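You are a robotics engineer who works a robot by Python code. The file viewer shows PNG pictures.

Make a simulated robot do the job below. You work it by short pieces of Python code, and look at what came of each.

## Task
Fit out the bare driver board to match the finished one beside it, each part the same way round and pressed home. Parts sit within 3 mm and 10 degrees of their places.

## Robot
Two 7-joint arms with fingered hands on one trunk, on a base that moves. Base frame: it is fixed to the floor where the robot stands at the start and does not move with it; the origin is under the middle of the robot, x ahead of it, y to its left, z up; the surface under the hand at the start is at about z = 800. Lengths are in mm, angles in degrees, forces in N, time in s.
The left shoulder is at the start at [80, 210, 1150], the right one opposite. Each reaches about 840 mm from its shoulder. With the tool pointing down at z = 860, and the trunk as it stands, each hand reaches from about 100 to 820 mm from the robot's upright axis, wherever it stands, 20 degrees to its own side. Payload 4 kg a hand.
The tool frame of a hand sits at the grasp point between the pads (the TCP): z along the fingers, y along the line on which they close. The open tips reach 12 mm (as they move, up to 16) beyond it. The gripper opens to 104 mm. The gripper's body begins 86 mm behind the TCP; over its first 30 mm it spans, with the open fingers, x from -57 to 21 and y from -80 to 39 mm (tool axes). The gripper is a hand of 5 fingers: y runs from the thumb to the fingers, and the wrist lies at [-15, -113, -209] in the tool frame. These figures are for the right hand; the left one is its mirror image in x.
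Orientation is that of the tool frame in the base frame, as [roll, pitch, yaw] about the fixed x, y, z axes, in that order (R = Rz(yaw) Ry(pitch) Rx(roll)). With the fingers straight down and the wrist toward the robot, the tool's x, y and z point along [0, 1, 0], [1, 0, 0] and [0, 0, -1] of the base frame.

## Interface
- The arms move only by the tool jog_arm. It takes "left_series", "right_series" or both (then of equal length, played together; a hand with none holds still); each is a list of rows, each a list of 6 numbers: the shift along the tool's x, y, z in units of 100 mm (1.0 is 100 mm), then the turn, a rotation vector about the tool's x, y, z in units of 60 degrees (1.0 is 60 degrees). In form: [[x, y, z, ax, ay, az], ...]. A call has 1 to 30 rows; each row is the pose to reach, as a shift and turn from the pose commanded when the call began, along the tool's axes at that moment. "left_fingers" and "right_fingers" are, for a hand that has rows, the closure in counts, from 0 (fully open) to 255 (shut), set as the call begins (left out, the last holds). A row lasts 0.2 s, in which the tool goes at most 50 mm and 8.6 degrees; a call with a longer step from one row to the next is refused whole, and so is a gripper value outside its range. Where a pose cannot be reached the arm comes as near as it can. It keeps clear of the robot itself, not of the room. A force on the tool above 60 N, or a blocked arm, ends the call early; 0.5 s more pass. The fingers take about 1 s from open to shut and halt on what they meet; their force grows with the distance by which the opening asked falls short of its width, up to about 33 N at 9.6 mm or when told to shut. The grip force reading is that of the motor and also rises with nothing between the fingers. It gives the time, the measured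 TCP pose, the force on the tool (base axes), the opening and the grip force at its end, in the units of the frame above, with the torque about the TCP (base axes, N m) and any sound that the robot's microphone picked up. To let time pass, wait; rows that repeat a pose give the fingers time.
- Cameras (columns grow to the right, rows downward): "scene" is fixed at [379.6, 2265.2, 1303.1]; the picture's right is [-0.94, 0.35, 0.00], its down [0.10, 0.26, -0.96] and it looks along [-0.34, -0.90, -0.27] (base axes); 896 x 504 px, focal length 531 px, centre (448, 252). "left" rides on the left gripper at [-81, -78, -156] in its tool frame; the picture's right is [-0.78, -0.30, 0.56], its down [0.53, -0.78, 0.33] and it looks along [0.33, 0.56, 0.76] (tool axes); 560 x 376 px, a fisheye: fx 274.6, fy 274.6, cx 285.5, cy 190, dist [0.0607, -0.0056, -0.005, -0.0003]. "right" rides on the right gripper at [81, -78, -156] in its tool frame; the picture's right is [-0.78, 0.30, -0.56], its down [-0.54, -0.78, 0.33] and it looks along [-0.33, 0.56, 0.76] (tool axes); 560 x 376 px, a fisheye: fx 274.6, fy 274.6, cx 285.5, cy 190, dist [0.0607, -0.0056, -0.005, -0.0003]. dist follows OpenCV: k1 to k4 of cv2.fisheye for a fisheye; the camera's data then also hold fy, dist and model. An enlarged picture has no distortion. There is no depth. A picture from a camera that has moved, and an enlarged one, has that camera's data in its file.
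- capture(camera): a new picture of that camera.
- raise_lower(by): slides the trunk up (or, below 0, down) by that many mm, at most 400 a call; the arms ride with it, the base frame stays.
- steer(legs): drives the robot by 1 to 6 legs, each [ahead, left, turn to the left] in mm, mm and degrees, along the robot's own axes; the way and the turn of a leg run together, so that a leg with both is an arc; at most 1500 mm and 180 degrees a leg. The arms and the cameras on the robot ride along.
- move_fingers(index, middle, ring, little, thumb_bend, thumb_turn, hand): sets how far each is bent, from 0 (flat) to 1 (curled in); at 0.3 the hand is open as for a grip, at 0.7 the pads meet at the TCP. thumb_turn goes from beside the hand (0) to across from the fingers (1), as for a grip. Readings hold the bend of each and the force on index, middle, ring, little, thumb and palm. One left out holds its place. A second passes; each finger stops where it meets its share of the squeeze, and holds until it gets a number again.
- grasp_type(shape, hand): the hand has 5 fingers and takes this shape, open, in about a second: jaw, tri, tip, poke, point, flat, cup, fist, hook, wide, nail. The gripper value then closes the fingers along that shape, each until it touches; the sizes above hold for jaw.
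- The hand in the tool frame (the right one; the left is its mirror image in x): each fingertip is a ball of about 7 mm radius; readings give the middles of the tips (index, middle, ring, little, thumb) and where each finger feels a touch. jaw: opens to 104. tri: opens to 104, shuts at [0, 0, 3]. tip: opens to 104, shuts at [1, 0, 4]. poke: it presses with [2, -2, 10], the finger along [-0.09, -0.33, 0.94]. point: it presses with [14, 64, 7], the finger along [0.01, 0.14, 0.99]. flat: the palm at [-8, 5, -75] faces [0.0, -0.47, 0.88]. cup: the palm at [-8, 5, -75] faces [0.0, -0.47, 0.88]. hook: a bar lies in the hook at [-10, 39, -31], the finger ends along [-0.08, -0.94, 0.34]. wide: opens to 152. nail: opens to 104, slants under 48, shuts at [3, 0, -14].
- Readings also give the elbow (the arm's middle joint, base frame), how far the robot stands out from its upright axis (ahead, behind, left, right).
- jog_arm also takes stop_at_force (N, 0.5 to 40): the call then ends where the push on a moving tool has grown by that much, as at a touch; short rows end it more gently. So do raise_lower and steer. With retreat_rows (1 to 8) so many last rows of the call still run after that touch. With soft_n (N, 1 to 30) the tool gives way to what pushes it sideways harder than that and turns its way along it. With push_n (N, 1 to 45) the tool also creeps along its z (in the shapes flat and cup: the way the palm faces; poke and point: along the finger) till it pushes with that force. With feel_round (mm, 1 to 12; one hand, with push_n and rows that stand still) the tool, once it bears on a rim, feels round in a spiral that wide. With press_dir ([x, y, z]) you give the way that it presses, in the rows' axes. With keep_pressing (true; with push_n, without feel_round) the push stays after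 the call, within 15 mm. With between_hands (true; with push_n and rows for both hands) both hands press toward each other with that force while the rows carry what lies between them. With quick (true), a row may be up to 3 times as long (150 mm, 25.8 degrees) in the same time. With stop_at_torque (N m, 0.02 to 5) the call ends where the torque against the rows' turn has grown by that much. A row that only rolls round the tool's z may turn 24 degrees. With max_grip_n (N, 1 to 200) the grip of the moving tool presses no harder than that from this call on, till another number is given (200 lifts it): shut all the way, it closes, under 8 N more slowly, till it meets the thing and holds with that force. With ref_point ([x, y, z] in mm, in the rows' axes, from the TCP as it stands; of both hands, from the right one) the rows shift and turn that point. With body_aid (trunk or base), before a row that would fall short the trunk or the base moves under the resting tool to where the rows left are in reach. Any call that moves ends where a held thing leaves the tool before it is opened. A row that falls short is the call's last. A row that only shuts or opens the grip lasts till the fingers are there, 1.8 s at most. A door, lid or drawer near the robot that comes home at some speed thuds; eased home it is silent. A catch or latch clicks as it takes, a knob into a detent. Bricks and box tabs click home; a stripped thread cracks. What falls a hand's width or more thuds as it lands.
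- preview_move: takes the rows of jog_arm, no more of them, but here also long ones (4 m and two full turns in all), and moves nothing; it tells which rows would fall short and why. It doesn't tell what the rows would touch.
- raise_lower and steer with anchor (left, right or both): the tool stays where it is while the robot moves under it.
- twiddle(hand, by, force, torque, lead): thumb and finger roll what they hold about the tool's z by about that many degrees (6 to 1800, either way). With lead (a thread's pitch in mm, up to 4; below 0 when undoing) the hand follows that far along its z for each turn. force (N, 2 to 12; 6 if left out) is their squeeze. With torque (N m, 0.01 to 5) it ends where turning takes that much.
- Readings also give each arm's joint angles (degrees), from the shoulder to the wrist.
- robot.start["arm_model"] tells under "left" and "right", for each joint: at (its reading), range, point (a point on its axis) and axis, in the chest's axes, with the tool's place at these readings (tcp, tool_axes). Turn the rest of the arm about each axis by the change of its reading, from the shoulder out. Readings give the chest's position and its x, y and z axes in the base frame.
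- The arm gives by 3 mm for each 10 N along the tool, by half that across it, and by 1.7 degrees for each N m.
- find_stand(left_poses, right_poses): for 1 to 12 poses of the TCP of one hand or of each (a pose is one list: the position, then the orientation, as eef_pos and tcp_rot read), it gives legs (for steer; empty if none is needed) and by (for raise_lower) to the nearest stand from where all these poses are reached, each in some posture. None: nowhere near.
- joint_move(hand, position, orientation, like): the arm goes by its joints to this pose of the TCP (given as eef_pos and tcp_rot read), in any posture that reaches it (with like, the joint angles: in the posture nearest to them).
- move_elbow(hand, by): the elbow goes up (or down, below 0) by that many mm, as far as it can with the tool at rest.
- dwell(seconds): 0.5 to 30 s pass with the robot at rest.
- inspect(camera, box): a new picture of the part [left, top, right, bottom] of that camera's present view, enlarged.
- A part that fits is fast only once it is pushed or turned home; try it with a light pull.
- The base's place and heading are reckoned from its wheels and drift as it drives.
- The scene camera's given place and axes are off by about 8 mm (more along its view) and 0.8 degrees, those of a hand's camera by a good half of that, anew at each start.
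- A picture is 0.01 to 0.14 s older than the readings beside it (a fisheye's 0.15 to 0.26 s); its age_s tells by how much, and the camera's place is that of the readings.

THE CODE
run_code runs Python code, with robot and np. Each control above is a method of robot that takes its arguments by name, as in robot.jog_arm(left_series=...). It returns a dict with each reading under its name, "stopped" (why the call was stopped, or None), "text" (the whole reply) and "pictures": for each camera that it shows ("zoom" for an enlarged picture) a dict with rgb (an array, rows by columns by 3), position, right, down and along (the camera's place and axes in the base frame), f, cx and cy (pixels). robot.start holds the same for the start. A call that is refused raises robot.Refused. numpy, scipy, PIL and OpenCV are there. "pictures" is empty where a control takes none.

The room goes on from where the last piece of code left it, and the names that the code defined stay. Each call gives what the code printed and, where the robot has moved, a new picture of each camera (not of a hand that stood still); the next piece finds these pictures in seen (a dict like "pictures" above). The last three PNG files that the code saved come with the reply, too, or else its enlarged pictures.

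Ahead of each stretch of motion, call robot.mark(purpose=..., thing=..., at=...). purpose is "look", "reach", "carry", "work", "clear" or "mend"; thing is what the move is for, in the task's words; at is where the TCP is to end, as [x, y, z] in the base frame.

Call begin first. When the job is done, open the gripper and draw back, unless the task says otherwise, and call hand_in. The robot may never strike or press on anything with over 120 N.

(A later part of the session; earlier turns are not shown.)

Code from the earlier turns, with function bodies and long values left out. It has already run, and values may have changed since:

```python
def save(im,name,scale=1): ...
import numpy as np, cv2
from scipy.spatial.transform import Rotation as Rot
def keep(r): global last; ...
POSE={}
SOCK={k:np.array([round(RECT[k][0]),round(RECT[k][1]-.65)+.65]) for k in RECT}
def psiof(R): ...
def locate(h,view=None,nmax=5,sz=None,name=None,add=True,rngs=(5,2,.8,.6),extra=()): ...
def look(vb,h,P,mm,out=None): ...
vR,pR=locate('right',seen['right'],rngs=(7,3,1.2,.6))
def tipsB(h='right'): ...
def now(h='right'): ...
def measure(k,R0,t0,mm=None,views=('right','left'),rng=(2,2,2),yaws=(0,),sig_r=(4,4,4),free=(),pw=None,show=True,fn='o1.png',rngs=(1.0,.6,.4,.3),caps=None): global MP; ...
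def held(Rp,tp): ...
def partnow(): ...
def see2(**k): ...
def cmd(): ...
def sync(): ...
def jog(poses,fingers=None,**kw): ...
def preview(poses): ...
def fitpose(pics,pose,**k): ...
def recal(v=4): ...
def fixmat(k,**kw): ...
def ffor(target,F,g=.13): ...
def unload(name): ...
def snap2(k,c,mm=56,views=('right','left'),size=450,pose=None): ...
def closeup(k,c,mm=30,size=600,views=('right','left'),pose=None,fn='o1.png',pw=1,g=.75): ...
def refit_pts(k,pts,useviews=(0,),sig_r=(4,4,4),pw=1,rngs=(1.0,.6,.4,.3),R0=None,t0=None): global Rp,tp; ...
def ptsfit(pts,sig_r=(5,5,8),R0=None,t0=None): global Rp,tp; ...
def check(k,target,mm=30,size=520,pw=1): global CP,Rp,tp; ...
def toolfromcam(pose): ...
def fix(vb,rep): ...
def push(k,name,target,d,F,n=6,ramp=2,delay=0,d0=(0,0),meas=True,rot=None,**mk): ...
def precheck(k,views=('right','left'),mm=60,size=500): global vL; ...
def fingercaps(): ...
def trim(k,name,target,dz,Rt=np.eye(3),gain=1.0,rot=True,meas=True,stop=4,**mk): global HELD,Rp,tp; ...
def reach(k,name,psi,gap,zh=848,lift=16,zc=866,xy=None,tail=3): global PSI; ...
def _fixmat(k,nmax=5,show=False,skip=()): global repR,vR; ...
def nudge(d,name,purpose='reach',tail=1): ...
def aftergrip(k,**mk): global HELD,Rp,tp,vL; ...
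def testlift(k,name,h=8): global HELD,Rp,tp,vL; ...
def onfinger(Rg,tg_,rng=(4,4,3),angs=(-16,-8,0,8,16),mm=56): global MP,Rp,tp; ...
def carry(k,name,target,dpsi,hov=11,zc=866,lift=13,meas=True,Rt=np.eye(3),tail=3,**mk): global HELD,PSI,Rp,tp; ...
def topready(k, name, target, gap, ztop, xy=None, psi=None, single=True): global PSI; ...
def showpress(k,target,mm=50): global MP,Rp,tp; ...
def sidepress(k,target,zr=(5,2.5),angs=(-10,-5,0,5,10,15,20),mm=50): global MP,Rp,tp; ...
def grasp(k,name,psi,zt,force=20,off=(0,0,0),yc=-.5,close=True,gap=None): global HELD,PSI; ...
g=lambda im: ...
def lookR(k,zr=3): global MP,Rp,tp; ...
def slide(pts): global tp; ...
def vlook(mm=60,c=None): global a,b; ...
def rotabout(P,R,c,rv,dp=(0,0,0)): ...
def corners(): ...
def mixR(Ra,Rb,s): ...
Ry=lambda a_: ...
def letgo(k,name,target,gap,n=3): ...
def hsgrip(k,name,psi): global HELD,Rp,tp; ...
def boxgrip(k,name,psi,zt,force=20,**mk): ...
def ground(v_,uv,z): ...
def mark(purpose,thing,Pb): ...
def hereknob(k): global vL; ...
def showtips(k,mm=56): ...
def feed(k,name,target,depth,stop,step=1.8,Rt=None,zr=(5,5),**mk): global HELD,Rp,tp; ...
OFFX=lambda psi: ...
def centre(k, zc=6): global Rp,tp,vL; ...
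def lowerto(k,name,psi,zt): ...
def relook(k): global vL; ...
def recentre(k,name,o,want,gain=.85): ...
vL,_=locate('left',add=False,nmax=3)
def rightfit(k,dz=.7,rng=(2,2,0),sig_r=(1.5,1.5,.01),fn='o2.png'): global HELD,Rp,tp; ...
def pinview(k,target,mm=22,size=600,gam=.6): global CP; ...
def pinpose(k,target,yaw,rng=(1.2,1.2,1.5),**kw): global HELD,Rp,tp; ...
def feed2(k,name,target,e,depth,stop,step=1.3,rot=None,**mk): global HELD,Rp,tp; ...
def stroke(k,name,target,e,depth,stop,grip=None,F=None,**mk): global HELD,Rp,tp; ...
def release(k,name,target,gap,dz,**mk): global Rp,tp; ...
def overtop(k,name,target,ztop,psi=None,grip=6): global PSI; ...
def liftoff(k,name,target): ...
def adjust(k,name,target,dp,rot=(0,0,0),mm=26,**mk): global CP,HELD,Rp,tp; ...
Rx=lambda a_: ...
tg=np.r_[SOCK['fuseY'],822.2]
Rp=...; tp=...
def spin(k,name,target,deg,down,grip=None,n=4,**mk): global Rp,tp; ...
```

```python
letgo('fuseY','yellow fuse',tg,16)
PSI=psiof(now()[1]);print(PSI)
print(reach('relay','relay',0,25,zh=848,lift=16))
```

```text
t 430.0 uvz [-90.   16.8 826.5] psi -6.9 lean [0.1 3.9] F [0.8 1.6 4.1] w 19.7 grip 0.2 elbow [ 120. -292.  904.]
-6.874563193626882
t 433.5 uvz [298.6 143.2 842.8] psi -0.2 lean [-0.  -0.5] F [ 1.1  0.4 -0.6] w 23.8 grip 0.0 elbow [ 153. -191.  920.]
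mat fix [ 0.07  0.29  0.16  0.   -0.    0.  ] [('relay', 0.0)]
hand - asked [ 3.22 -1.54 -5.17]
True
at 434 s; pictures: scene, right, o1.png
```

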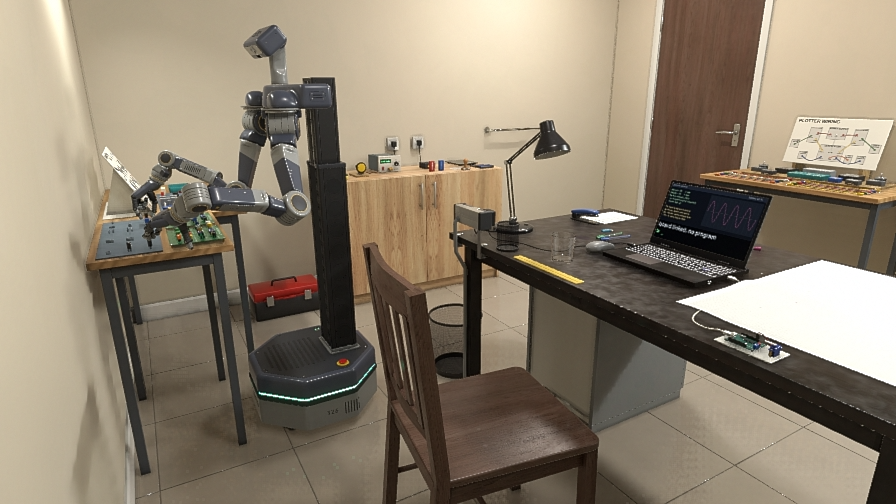

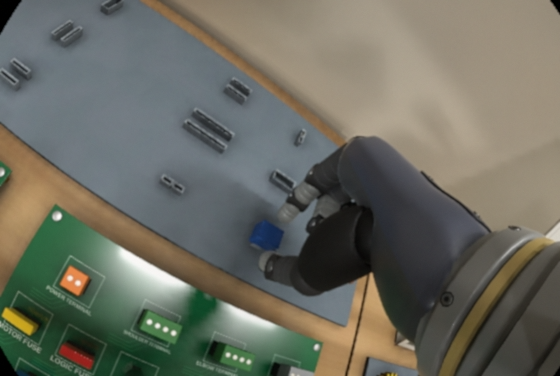

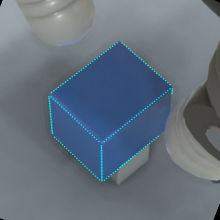

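```python
vL,_=locate('left',add=False,nmax=3)
ims=[g(look(vR,'right',POSE['relay'][1]+[0,0,4],44,500)['rgb'])]
for c in ([295,144.65,820],[195,-18.35,826]):
    ims.append(g(look(vL,'left',np.array(c,float),50,500)['rgb']))
save(np.hstack(ims),'o1.png')
ims=[]
for c in ([-75,-18.35,820],[-93,17.65,826],[-56,17.65,826]):
    ims.append(g(look(vL,'left',np.array(c,float),44,500)['rgb']))
save(np.hstack(ims),'o2.png')
```

```text
at 434 s; pictures: o1.png, o2.png
```

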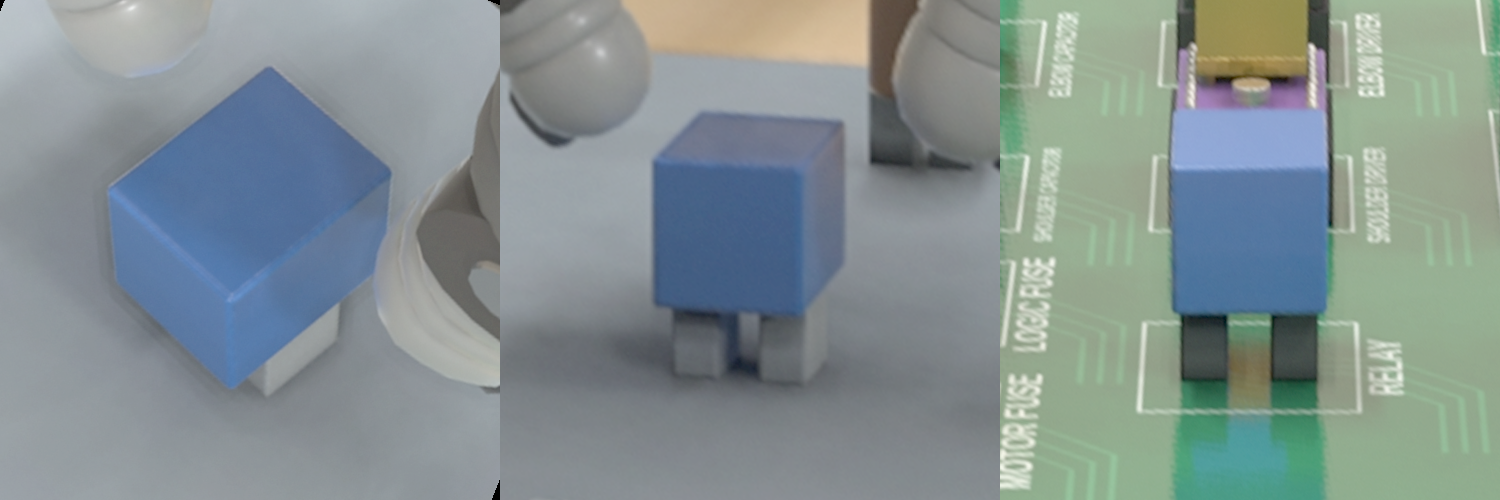

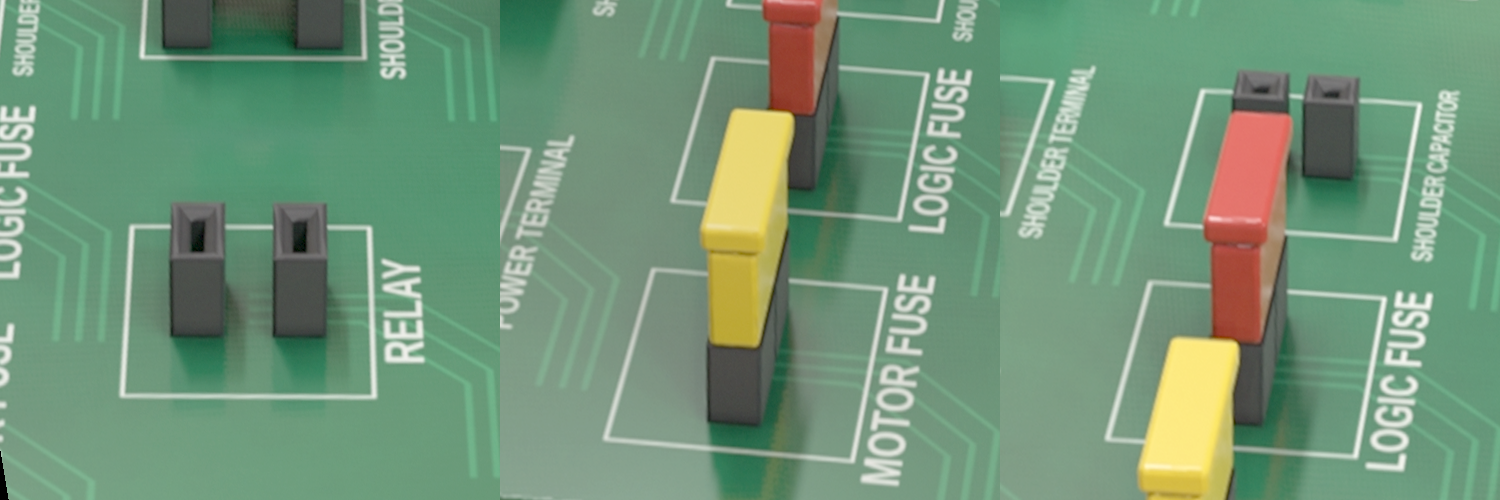

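```python
ok=boxgrip('relay','relay',0,829,force=20,pw=0);print(ok)
```

```text
t 434.4 uvz [294.4 145.  830.7] psi -0.1 lean [0.3 0.1] F [-1.  -1.  -0.5] w 23.8 grip 0.0 elbow [ 154. -200.  914.]
t 435.7 uvz [294.4 144.9 830.8] psi -0.1 lean [0.3 0.1] F [ 0.5  0.1 -0.5] w 9.0 grip 19.8 elbow [ 154. -200.  914.]
touch [[0.7, 7.9, 3.7], None, None, None, [0.0, -7.6, 4.0]] tips [1.5, 12.0, 4.3] [0.3, -12.2, 3.3]
True
mat fix [0. 0. 0. 0. 0. 0.] []
  fit n [150, 166] mad [0.07, 0.08] {}
relay at [296.4  145.98 816.56] yaw,lean [2.52 0.58 1.46] vs guess [ 1.4   1.33 -0.34]
in hand [-0.08 -0.1  12.44]
tips in part [[ -1.2  12.    8.4]
 [ -1.1 -12.3   8.8]]
True
at 436 s; pictures: scene, right, o2.png
```

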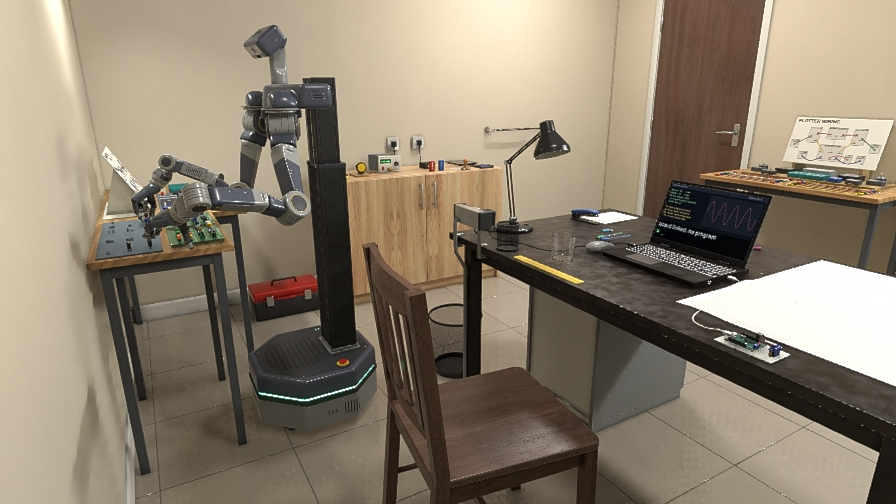

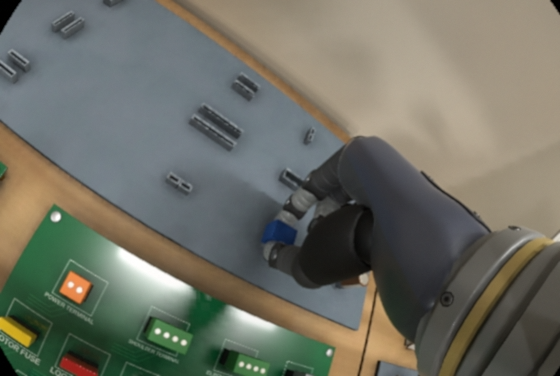

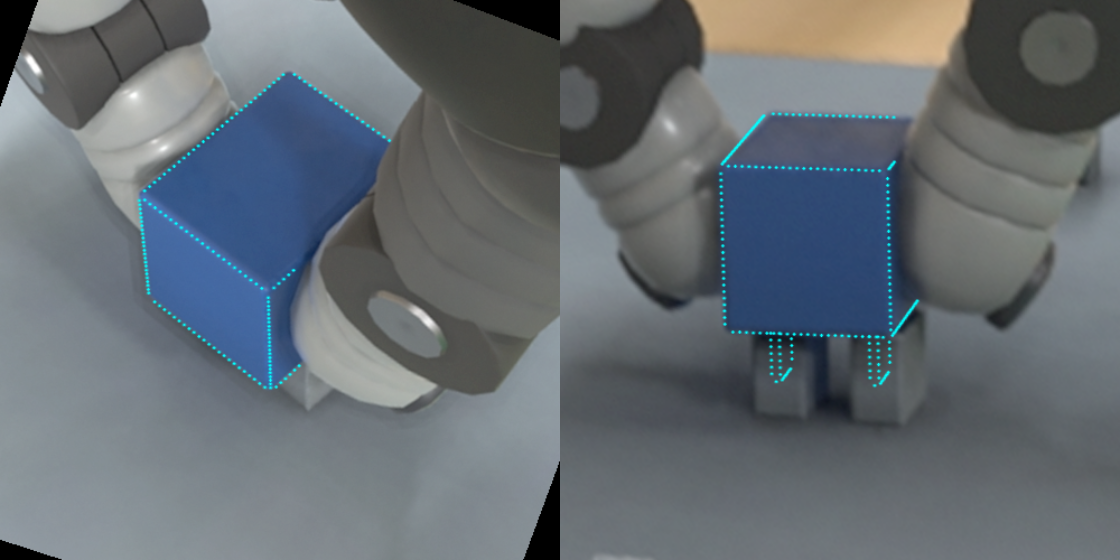

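```python
tg=np.array([-75,-18.35,822.2]);print(SOCK['relay'])
print(carry('relay','relay',tg,0,hov=12,zc=872,pw=0))
save(np.hstack([g(look(v_,h,tg+[0,0,6],36,600)['rgb']) for v_,h in((vR,'right'),(vL,'left'))]),'o2.png')
```

```text
[-75.   -18.35]
t 440.0 uvz [-75.4 -22.3 847.3] psi -2.5 lean [1.  1.1] F [ 0.4 -0.1  0.3] w 8.5 grip 20.3 elbow [ 137. -300.  900.]
  fit n [152, 176] mad [0.06, 0.08] {}
relay at [-77.09 -22.99 835.76] yaw,lean [4.79 1.2  2.24] vs guess [-0.49 -0.07  0.42]
error to socket [-2.09 -4.64 13.56] hand-asked [-1.56 -4.51  1.14] in hand [ 0.4  -0.17 12.01]
True
at 440 s; pictures: scene, right, o1.png, o2.png
```

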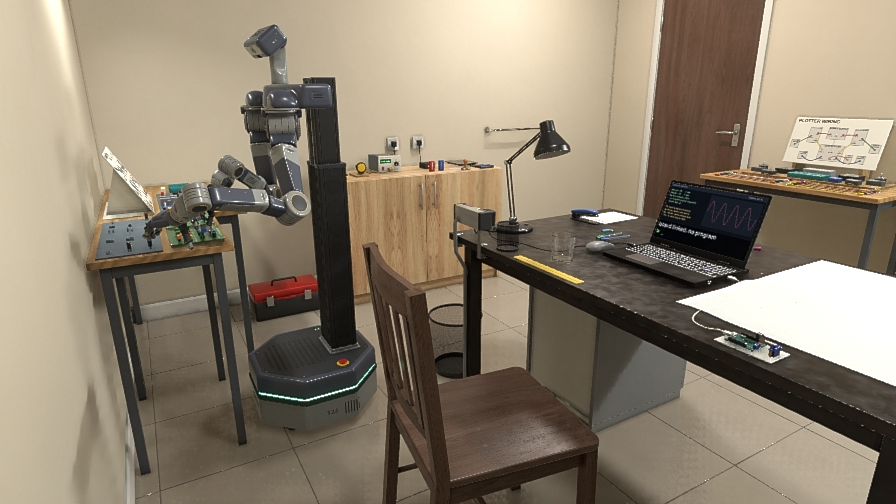

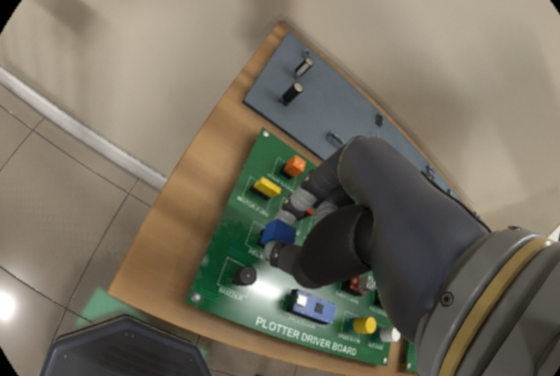

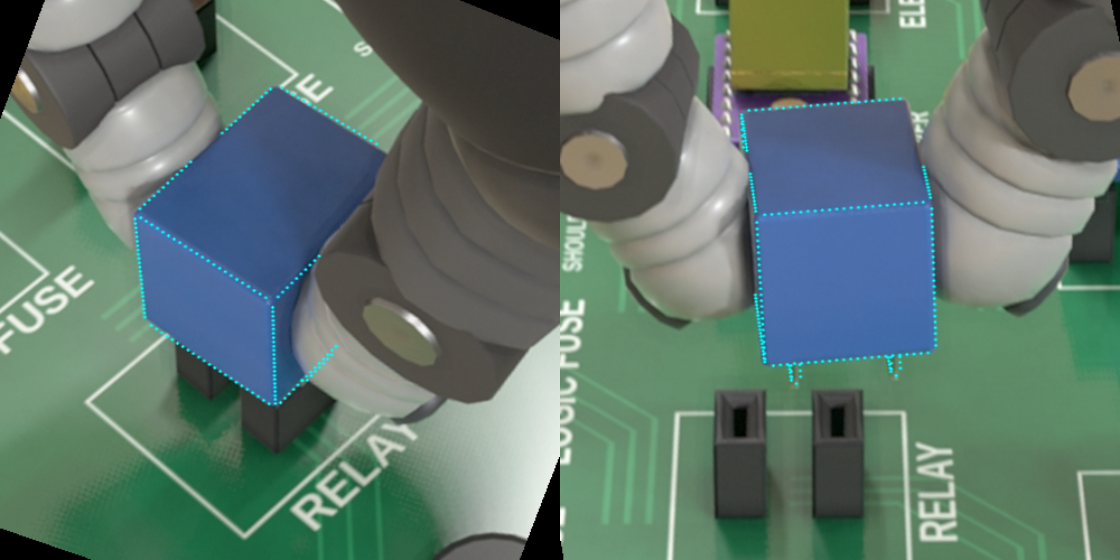

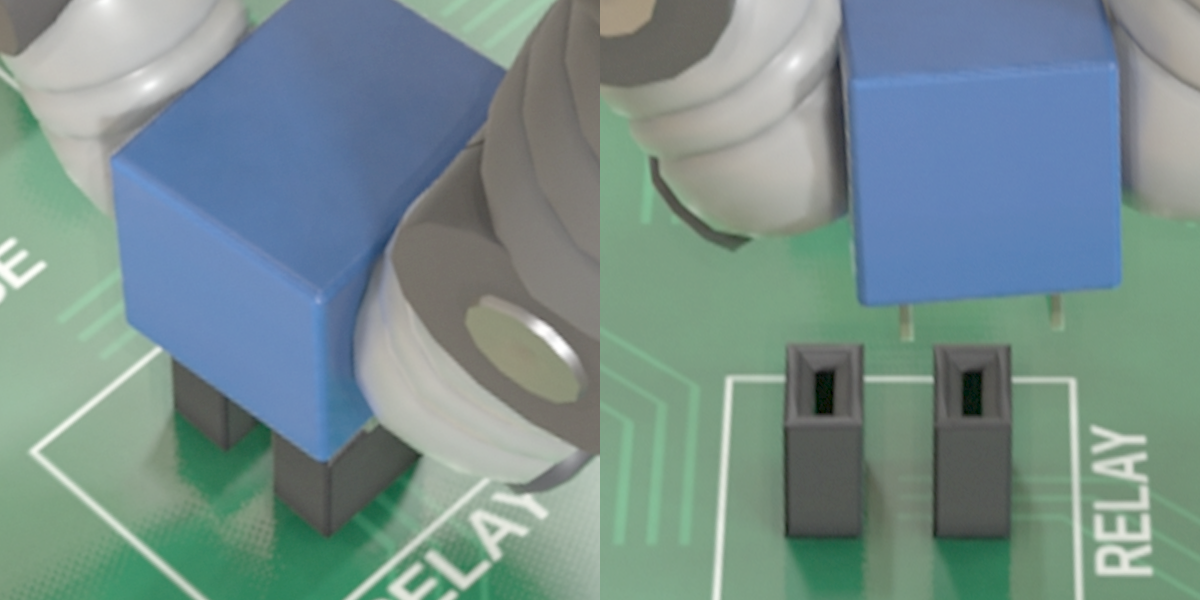

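```python
trim('relay','relay',tg,8.8,pw=0)
save(np.hstack([g(look(v_,h,tg+[0,0,4],30,600)['rgb']) for v_,h in((vR,'right'),(vL,'left'))]),'o2.png')
```

```text
t 441.4 uvz [-75.9 -17.1 842.4] psi -7.3 lean [2.  3.5] F [ 0.8  0.5 -0.5] w 8.8 grip 19.8 elbow [ 133. -298.  901.]
  fit n [142, 154] mad [0.08, 0.06] {}
relay at [-75.51 -16.55 830.98] yaw,lean [-2.11  1.4   0.07] vs guess [-0.85 -0.26 -0.3 ]
error to socket [-0.51  1.8   8.78] hand-asked [0.36 2.   0.28] asked move [ 1.79  4.17 -4.77] in hand [ 1.21 -0.56 12.26]
at 441 s; pictures: scene, right, o1.png, o2.png
```

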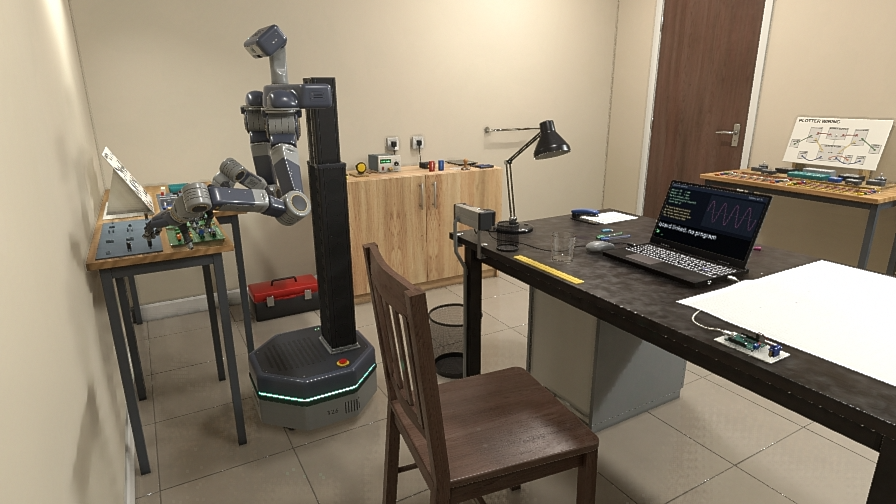

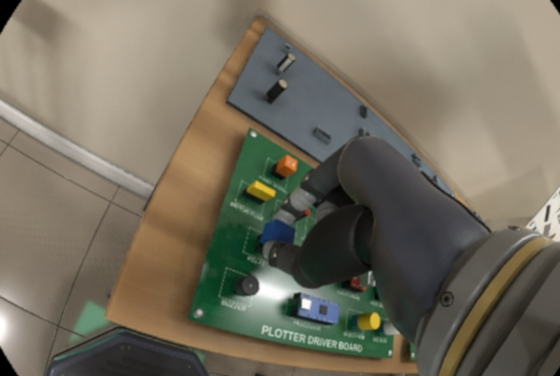

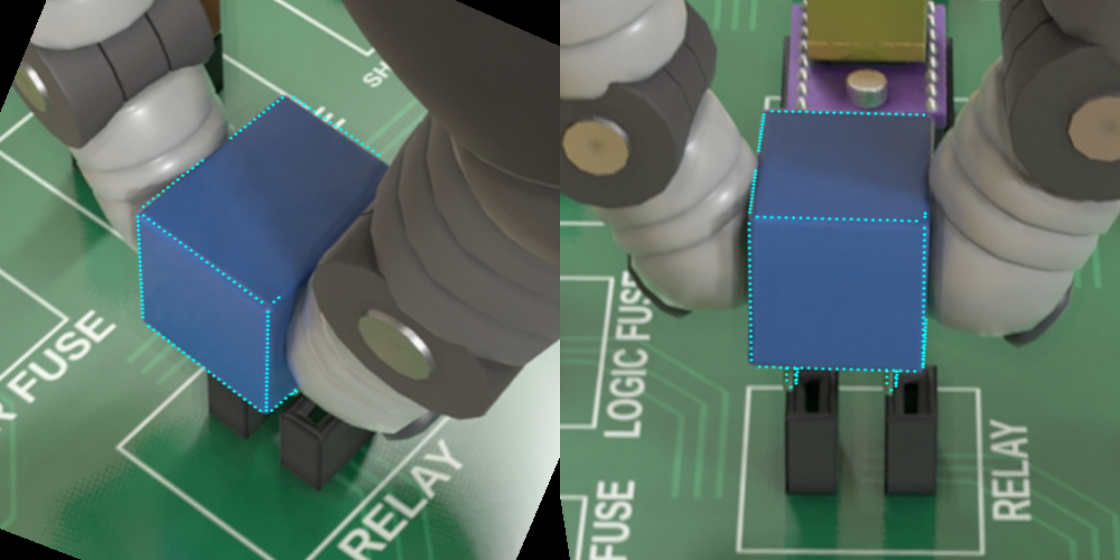

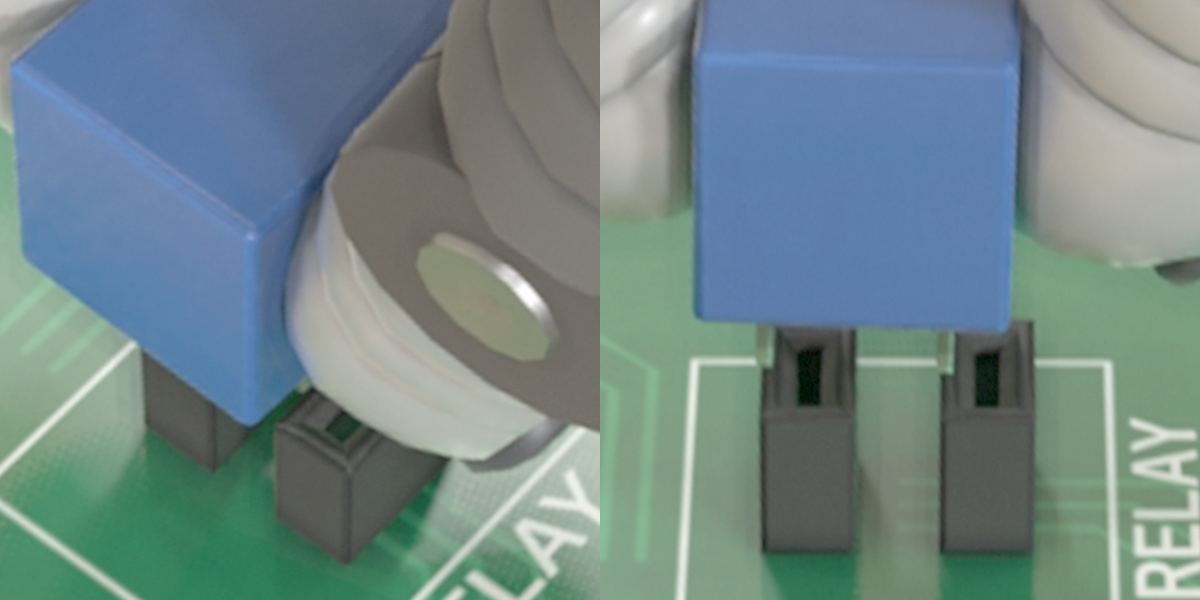

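```python
print(last['right_fingertips'], last['right_finger forces'], last.get('right_touch'));print('tips in part',((tipsB()[[0,4]]-tp)@Rp).round(1)); print(tipsB().round(1))
```

```text
[[1.5, 12.0, 4.3], [-8.4, -1.8, -58.3], [-25.2, -3.8, -66.6], [-36.5, -7.0, -69.8], [0.9, -11.1, 2.5]] [19.4, 0.0, 0.0, 0.0, 19.4, 0.0] [[2.5, 8.1, 3.7], None, None, None, [0.6, -6.4, 3.0]]
tips in part [[  0.4  12.    8.8]
 [ -1.2 -11.1   9. ]]
[[-74.5  -4.6 839.7]
 [-68.8 -23.3 901.6]
 [-52.7 -28.  910.2]
 [-42.  -32.8 913.5]
 [-76.9 -27.6 840. ]]
at 441 s; pictures: none, as the robot has not moved
```

```python
adjust('relay','relay',tg,(0.55,-1.6,-.8),rot=(0,0,1.5),pw=0,mm=30)
```

```text
t 442.4 uvz [-73.5 -18.7 841.6] psi -5.8 lean [2.1 3.4] F [ 1.2 -1.6  0.9] w 8.8 grip 19.9 elbow [ 136. -296.  901.]
  fit n [118, 142] mad [0.07, 0.06] {}
relay at [-75.81 -18.61 829.71] yaw,lean [-6.84  0.35  0.01] vs guess [ 0.   -0.39  0.06]
error [-0.81 -0.26  7.51] tips [-0.85 -0.26  0.51]
at 442 s; pictures: scene, o1.png, o2.png
```

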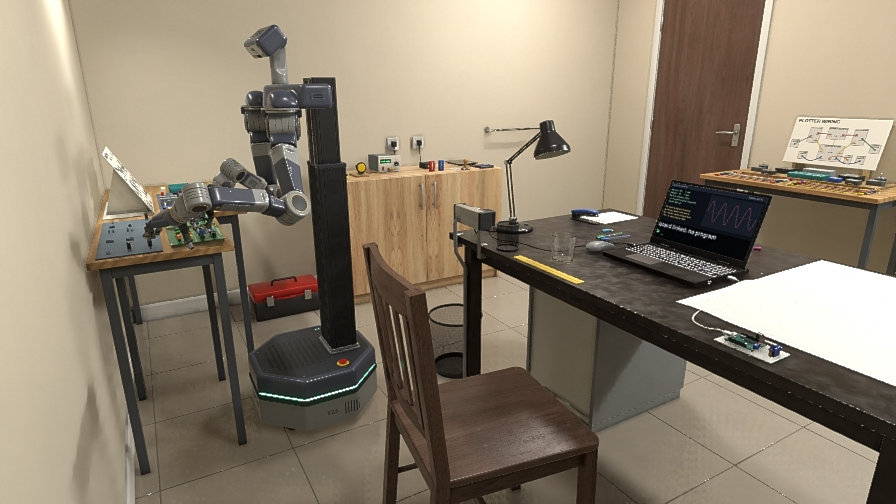

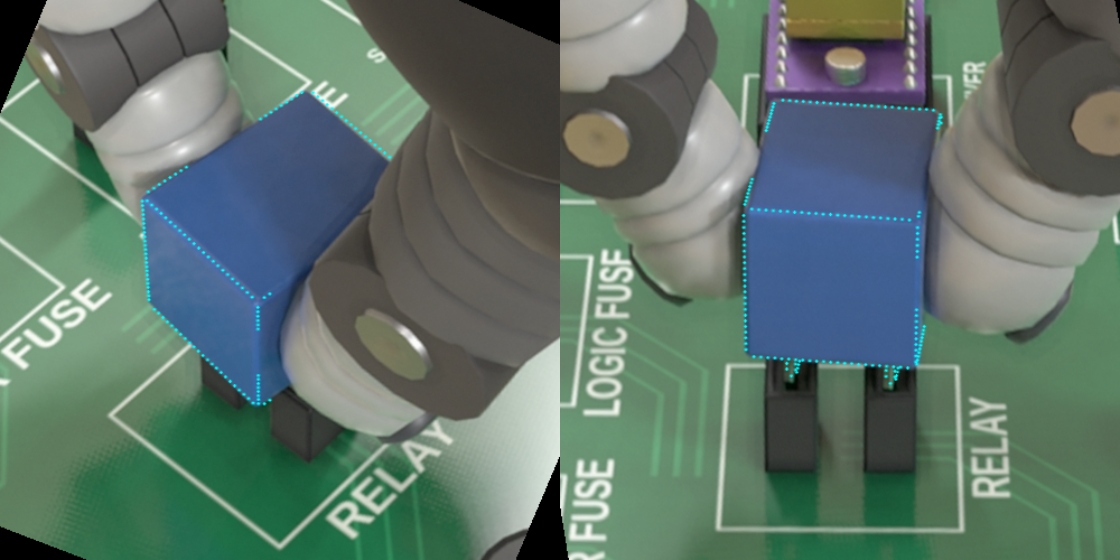

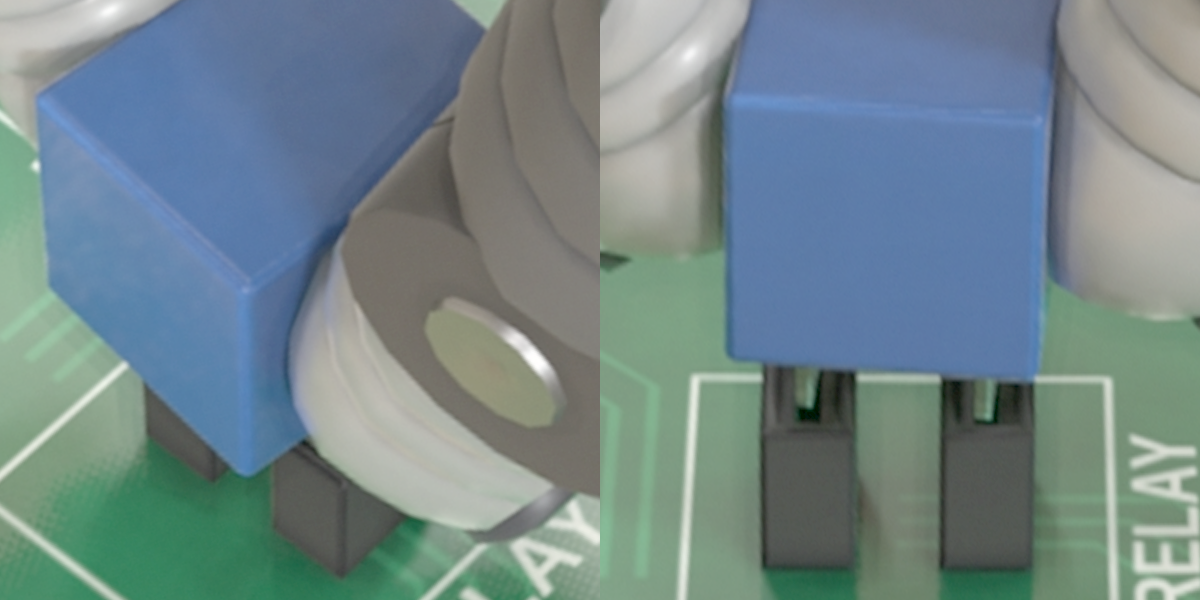

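```python
print(last['right_fingertips'][0],last['right_fingertips'][4], last.get('right_touch'));print('tips in part',((tipsB()[[0,4]]-tp)@Rp).round(1))
feed2('relay','relay',tg,np.array([.5,.15]),3.0,4,step=1.0,rot=(0,0,5),pw=0,yaws=(0,-5,5))
print(last['right_fingertips'][0],last['right_fingertips'][4])
save(np.hstack([g(look(v_,h,tg+[0,0,4],30,600)['rgb']) for v_,h in((vR,'right'),(vL,'left'))]),'o2.png')
```

```text
[0.6, 10.7, 3.9] [4.2, -12.6, 2.6] [[2.0, 7.8, 4.2], None, None, None, [2.5, -8.2, 3.0]]
tips in part [[  0.1  11.1   9. ]
 [ -3.2 -12.3   8.7]]
t 443.8 uvz [-74.9 -17.6 841.7] psi -0.9 lean [1.8 3.5] F [-0.4 -2.3  1.8] w 8.8 grip 19.5 elbow [ 146. -300.  898.]
[-2.03, 0.0, 2.9] [[0.7, 8.2, 4.0], None, None, None, [2.7, -8.2, 3.0]]
  fit n [136, 153] mad [0.08, 0.06] {}
relay at [-75.82 -18.24 829.29] yaw,lean [-11.81   1.23  -1.47] vs guess [-0.82  0.11 -0.44]
error [-0.82  0.11  7.09] tips in part [[ -0.9  11.2   8.4]
 [ -0.  -12.4   8.7]]
[0.6, 10.7, 3.9] [4.2, -12.6, 2.6]
at 444 s; pictures: scene, right, o1.png, o2.png
```

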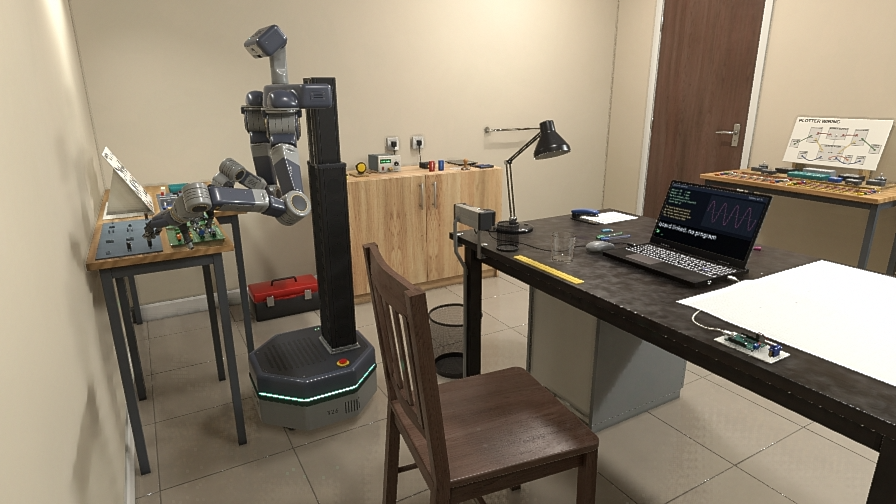

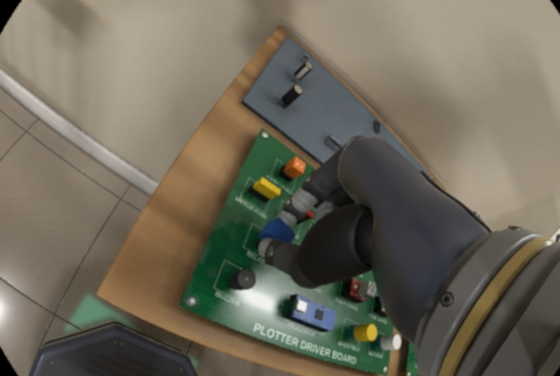

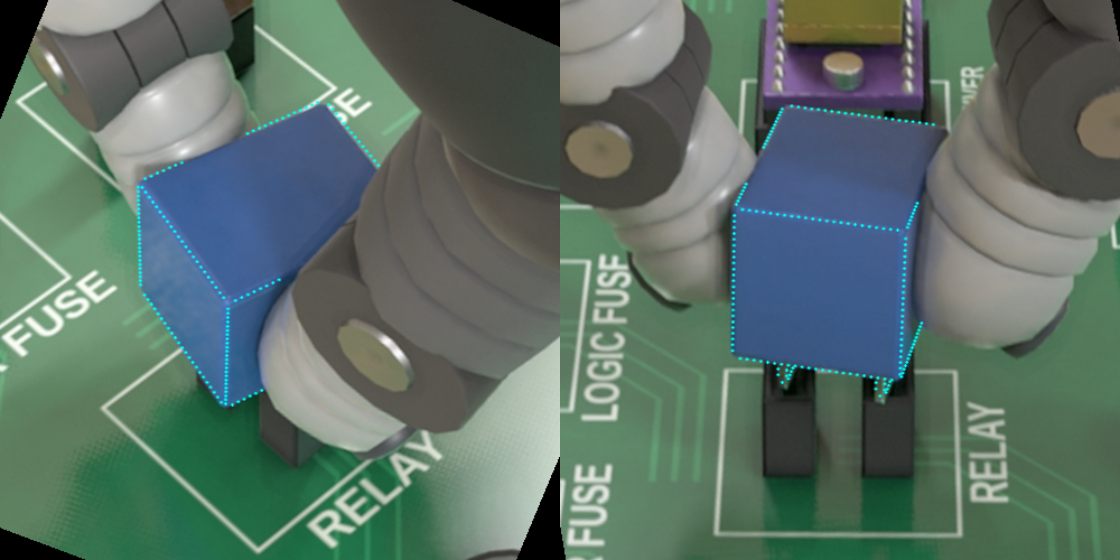

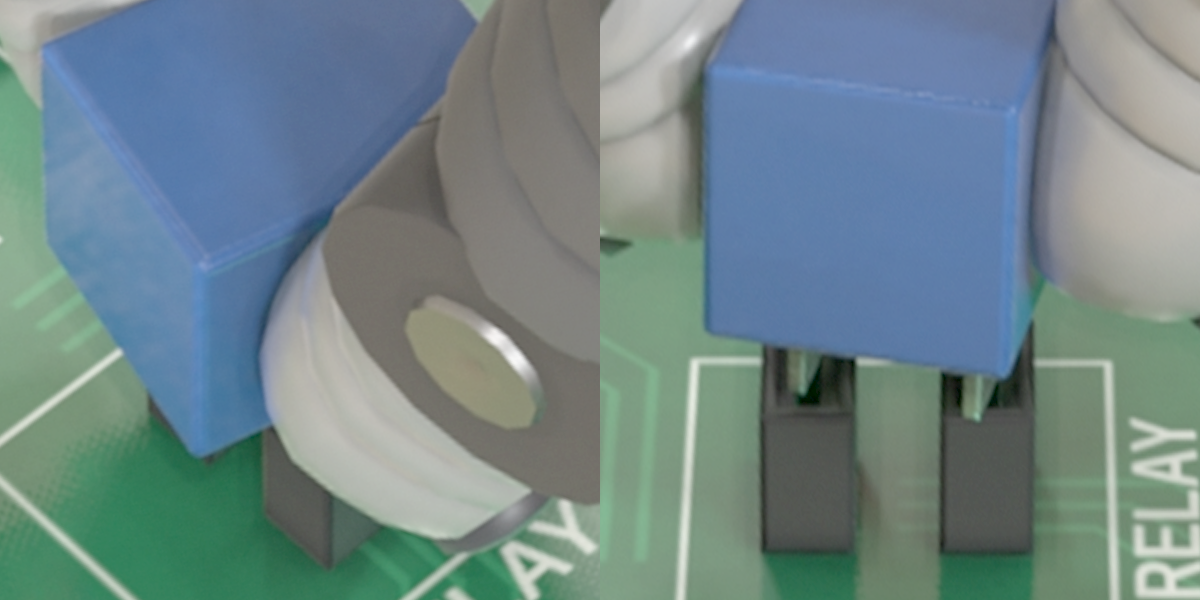

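```python
MEND=True
adjust('relay','relay',tg,(0.9,0.1,2.6),rot=(0,0,10.5),pw=0,mm=30,yaws=(0,-5,5))
MEND=False
print(last['right_fingertips'][0],last['right_fingertips'][4], last.get('right_touch'));print('tips in part',((tipsB()[[0,4]]-tp)@Rp).round(1))
```

```text
t 444.8 uvz [-73.4 -18.2 841.5] psi 9.4 lean [1.4 3.6] F [-2.1 -1.   0.3] w 8.3 grip 19.9 elbow [ 166. -302.  895.]
  fit n [130, 162] mad [0.06, 0.06] {}
relay at [-74.03 -18.61 829.36] yaw,lean [ 9.01  2.7  -0.82] vs guess [ 1.34 -0.06 -0.28]
error [ 0.97 -0.26  7.16] tips [ 0.64 -0.16  0.17]
[0.6, 10.7, 3.9] [0.3, -12.3, 2.8] [[0.7, 7.7, 3.1], None, None, None, [-0.1, -7.5, 2.3]]
tips in part [[ -0.4  11.4   8.7]
 [  0.2 -11.6   8.9]]
at 445 s; pictures: scene, right, o1.png, o2.png
```

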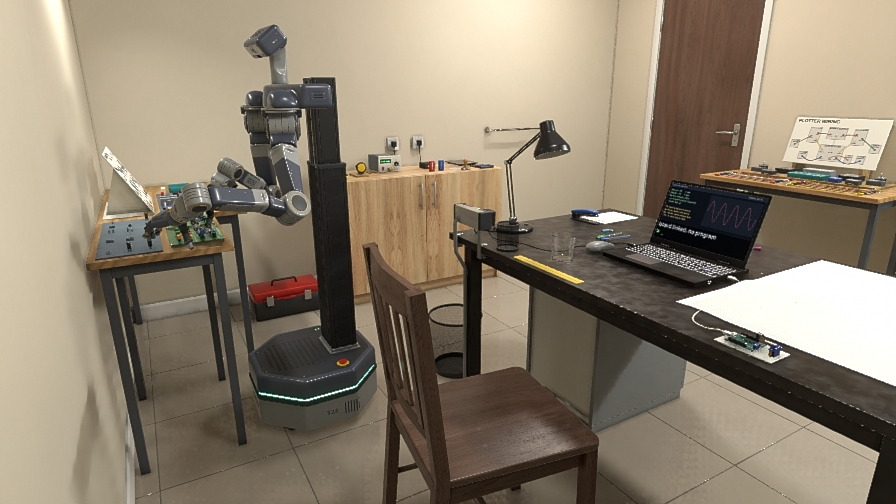

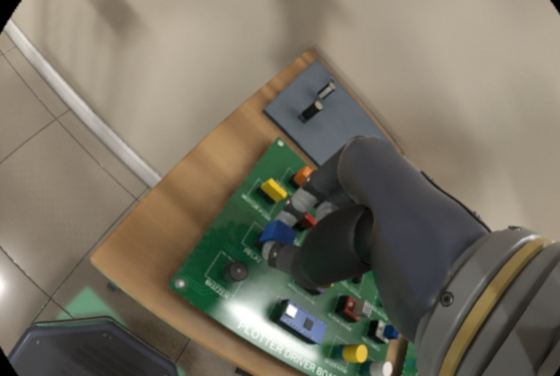

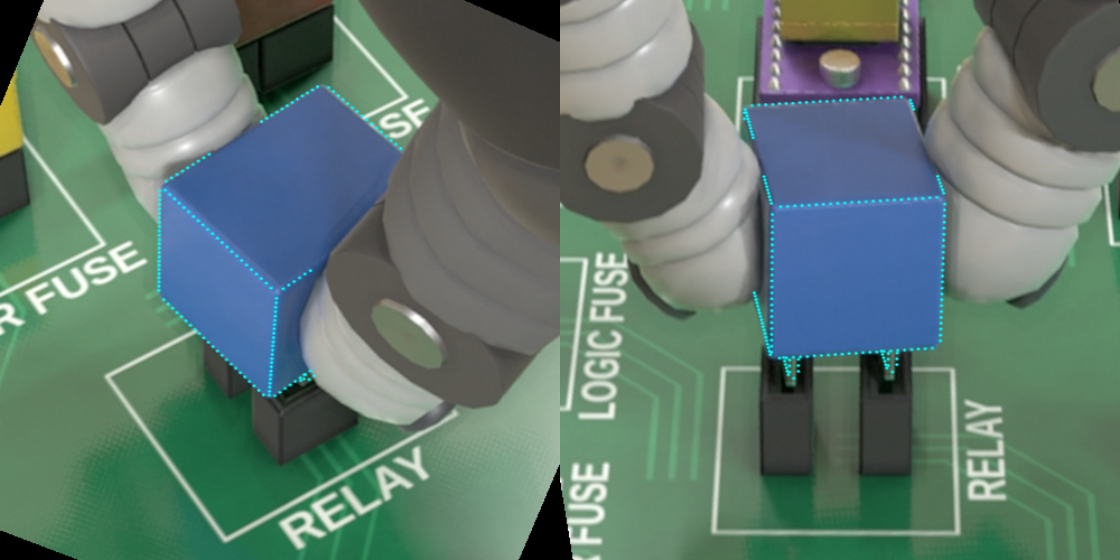

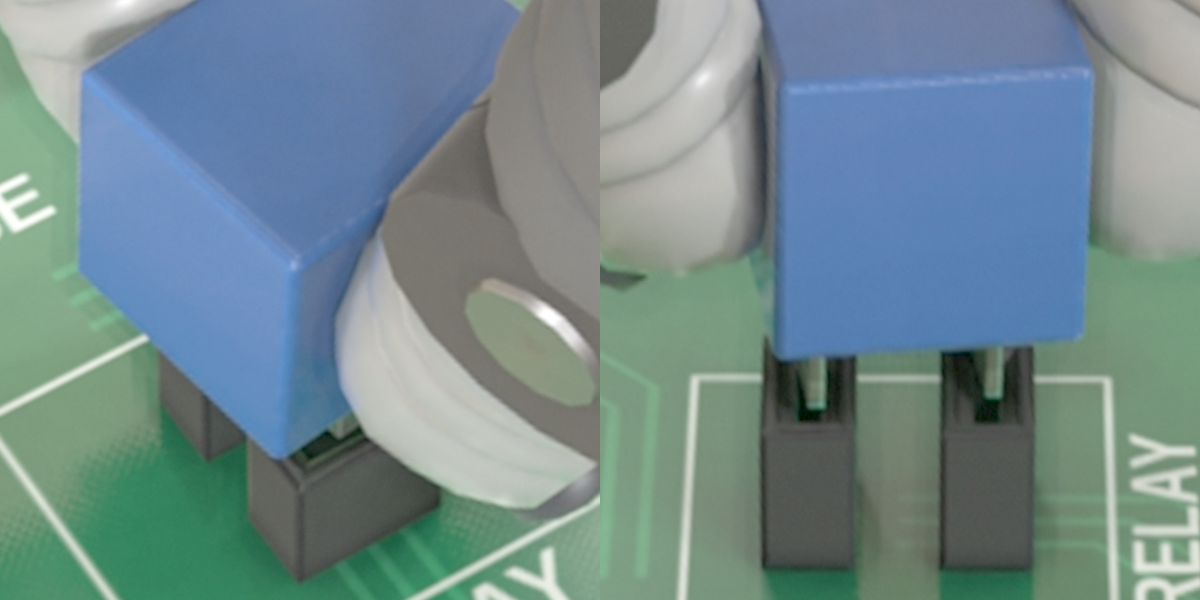

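```python
sync();HELD=held(Rp,tp);P0,R0=cmd();P1,R1=rotabout(P0,R0,tp+[0,0,-7],(0,-1.5,-8),np.array([-.5,.1,.4]));mark('carry','relay',P1)
jog([((P0+P1)/2,mixR(R0,R1,.5))]+[(P1,R1)]*3,255,max_grip_n=11,stop_at_force=3);see2(left=True)
Rp,tp=measure('relay',*partnow(),rng=(1.3,1.3,1.5),pw=0,yaws=(0,-5,5));print('error',(tp-tg).round(2),'tips',(tp+Rp@[0,0,-7]-tg).round(2))
save(np.hstack([g(look(v_,h,tg+[0,0,4],30,600)['rgb']) for v_,h in((vR,'right'),(vL,'left'))]),'o2.png')
print(last['right_fingertips'][0],last['right_fingertips'][4], last.get('right_touch'));print('tips in part',((tipsB()[[0,4]]-tp)@Rp).round(1))
```

```text
t 445.9 uvz [-73.  -19.2 842.6] psi 2.1 lean [3.1 3.8] F [-0.8 -0.2  0.3] w 9.5 grip 11.2 elbow [ 147. -299.  899.]
  fit n [141, 169] mad [0.07, 0.08] {}
relay at [-72.61 -18.02 829.86] yaw,lean [10.4  -1.56 -1.88] vs guess [ 1.87  0.16 -0.2 ]
error [2.39 0.33 7.66] tips [2.58 0.56 0.66]
[0.6, 10.7, 3.9] [-0.6, -12.9, 3.2] [[-0.3, 7.0, 4.4], None, None, None, [-1.4, -7.7, 3.4]]
tips in part [[  0.   11.5   8.8]
 [ -2.3 -12.    8.8]]
at 446 s; pictures: scene, right, o1.png, o2.png
```

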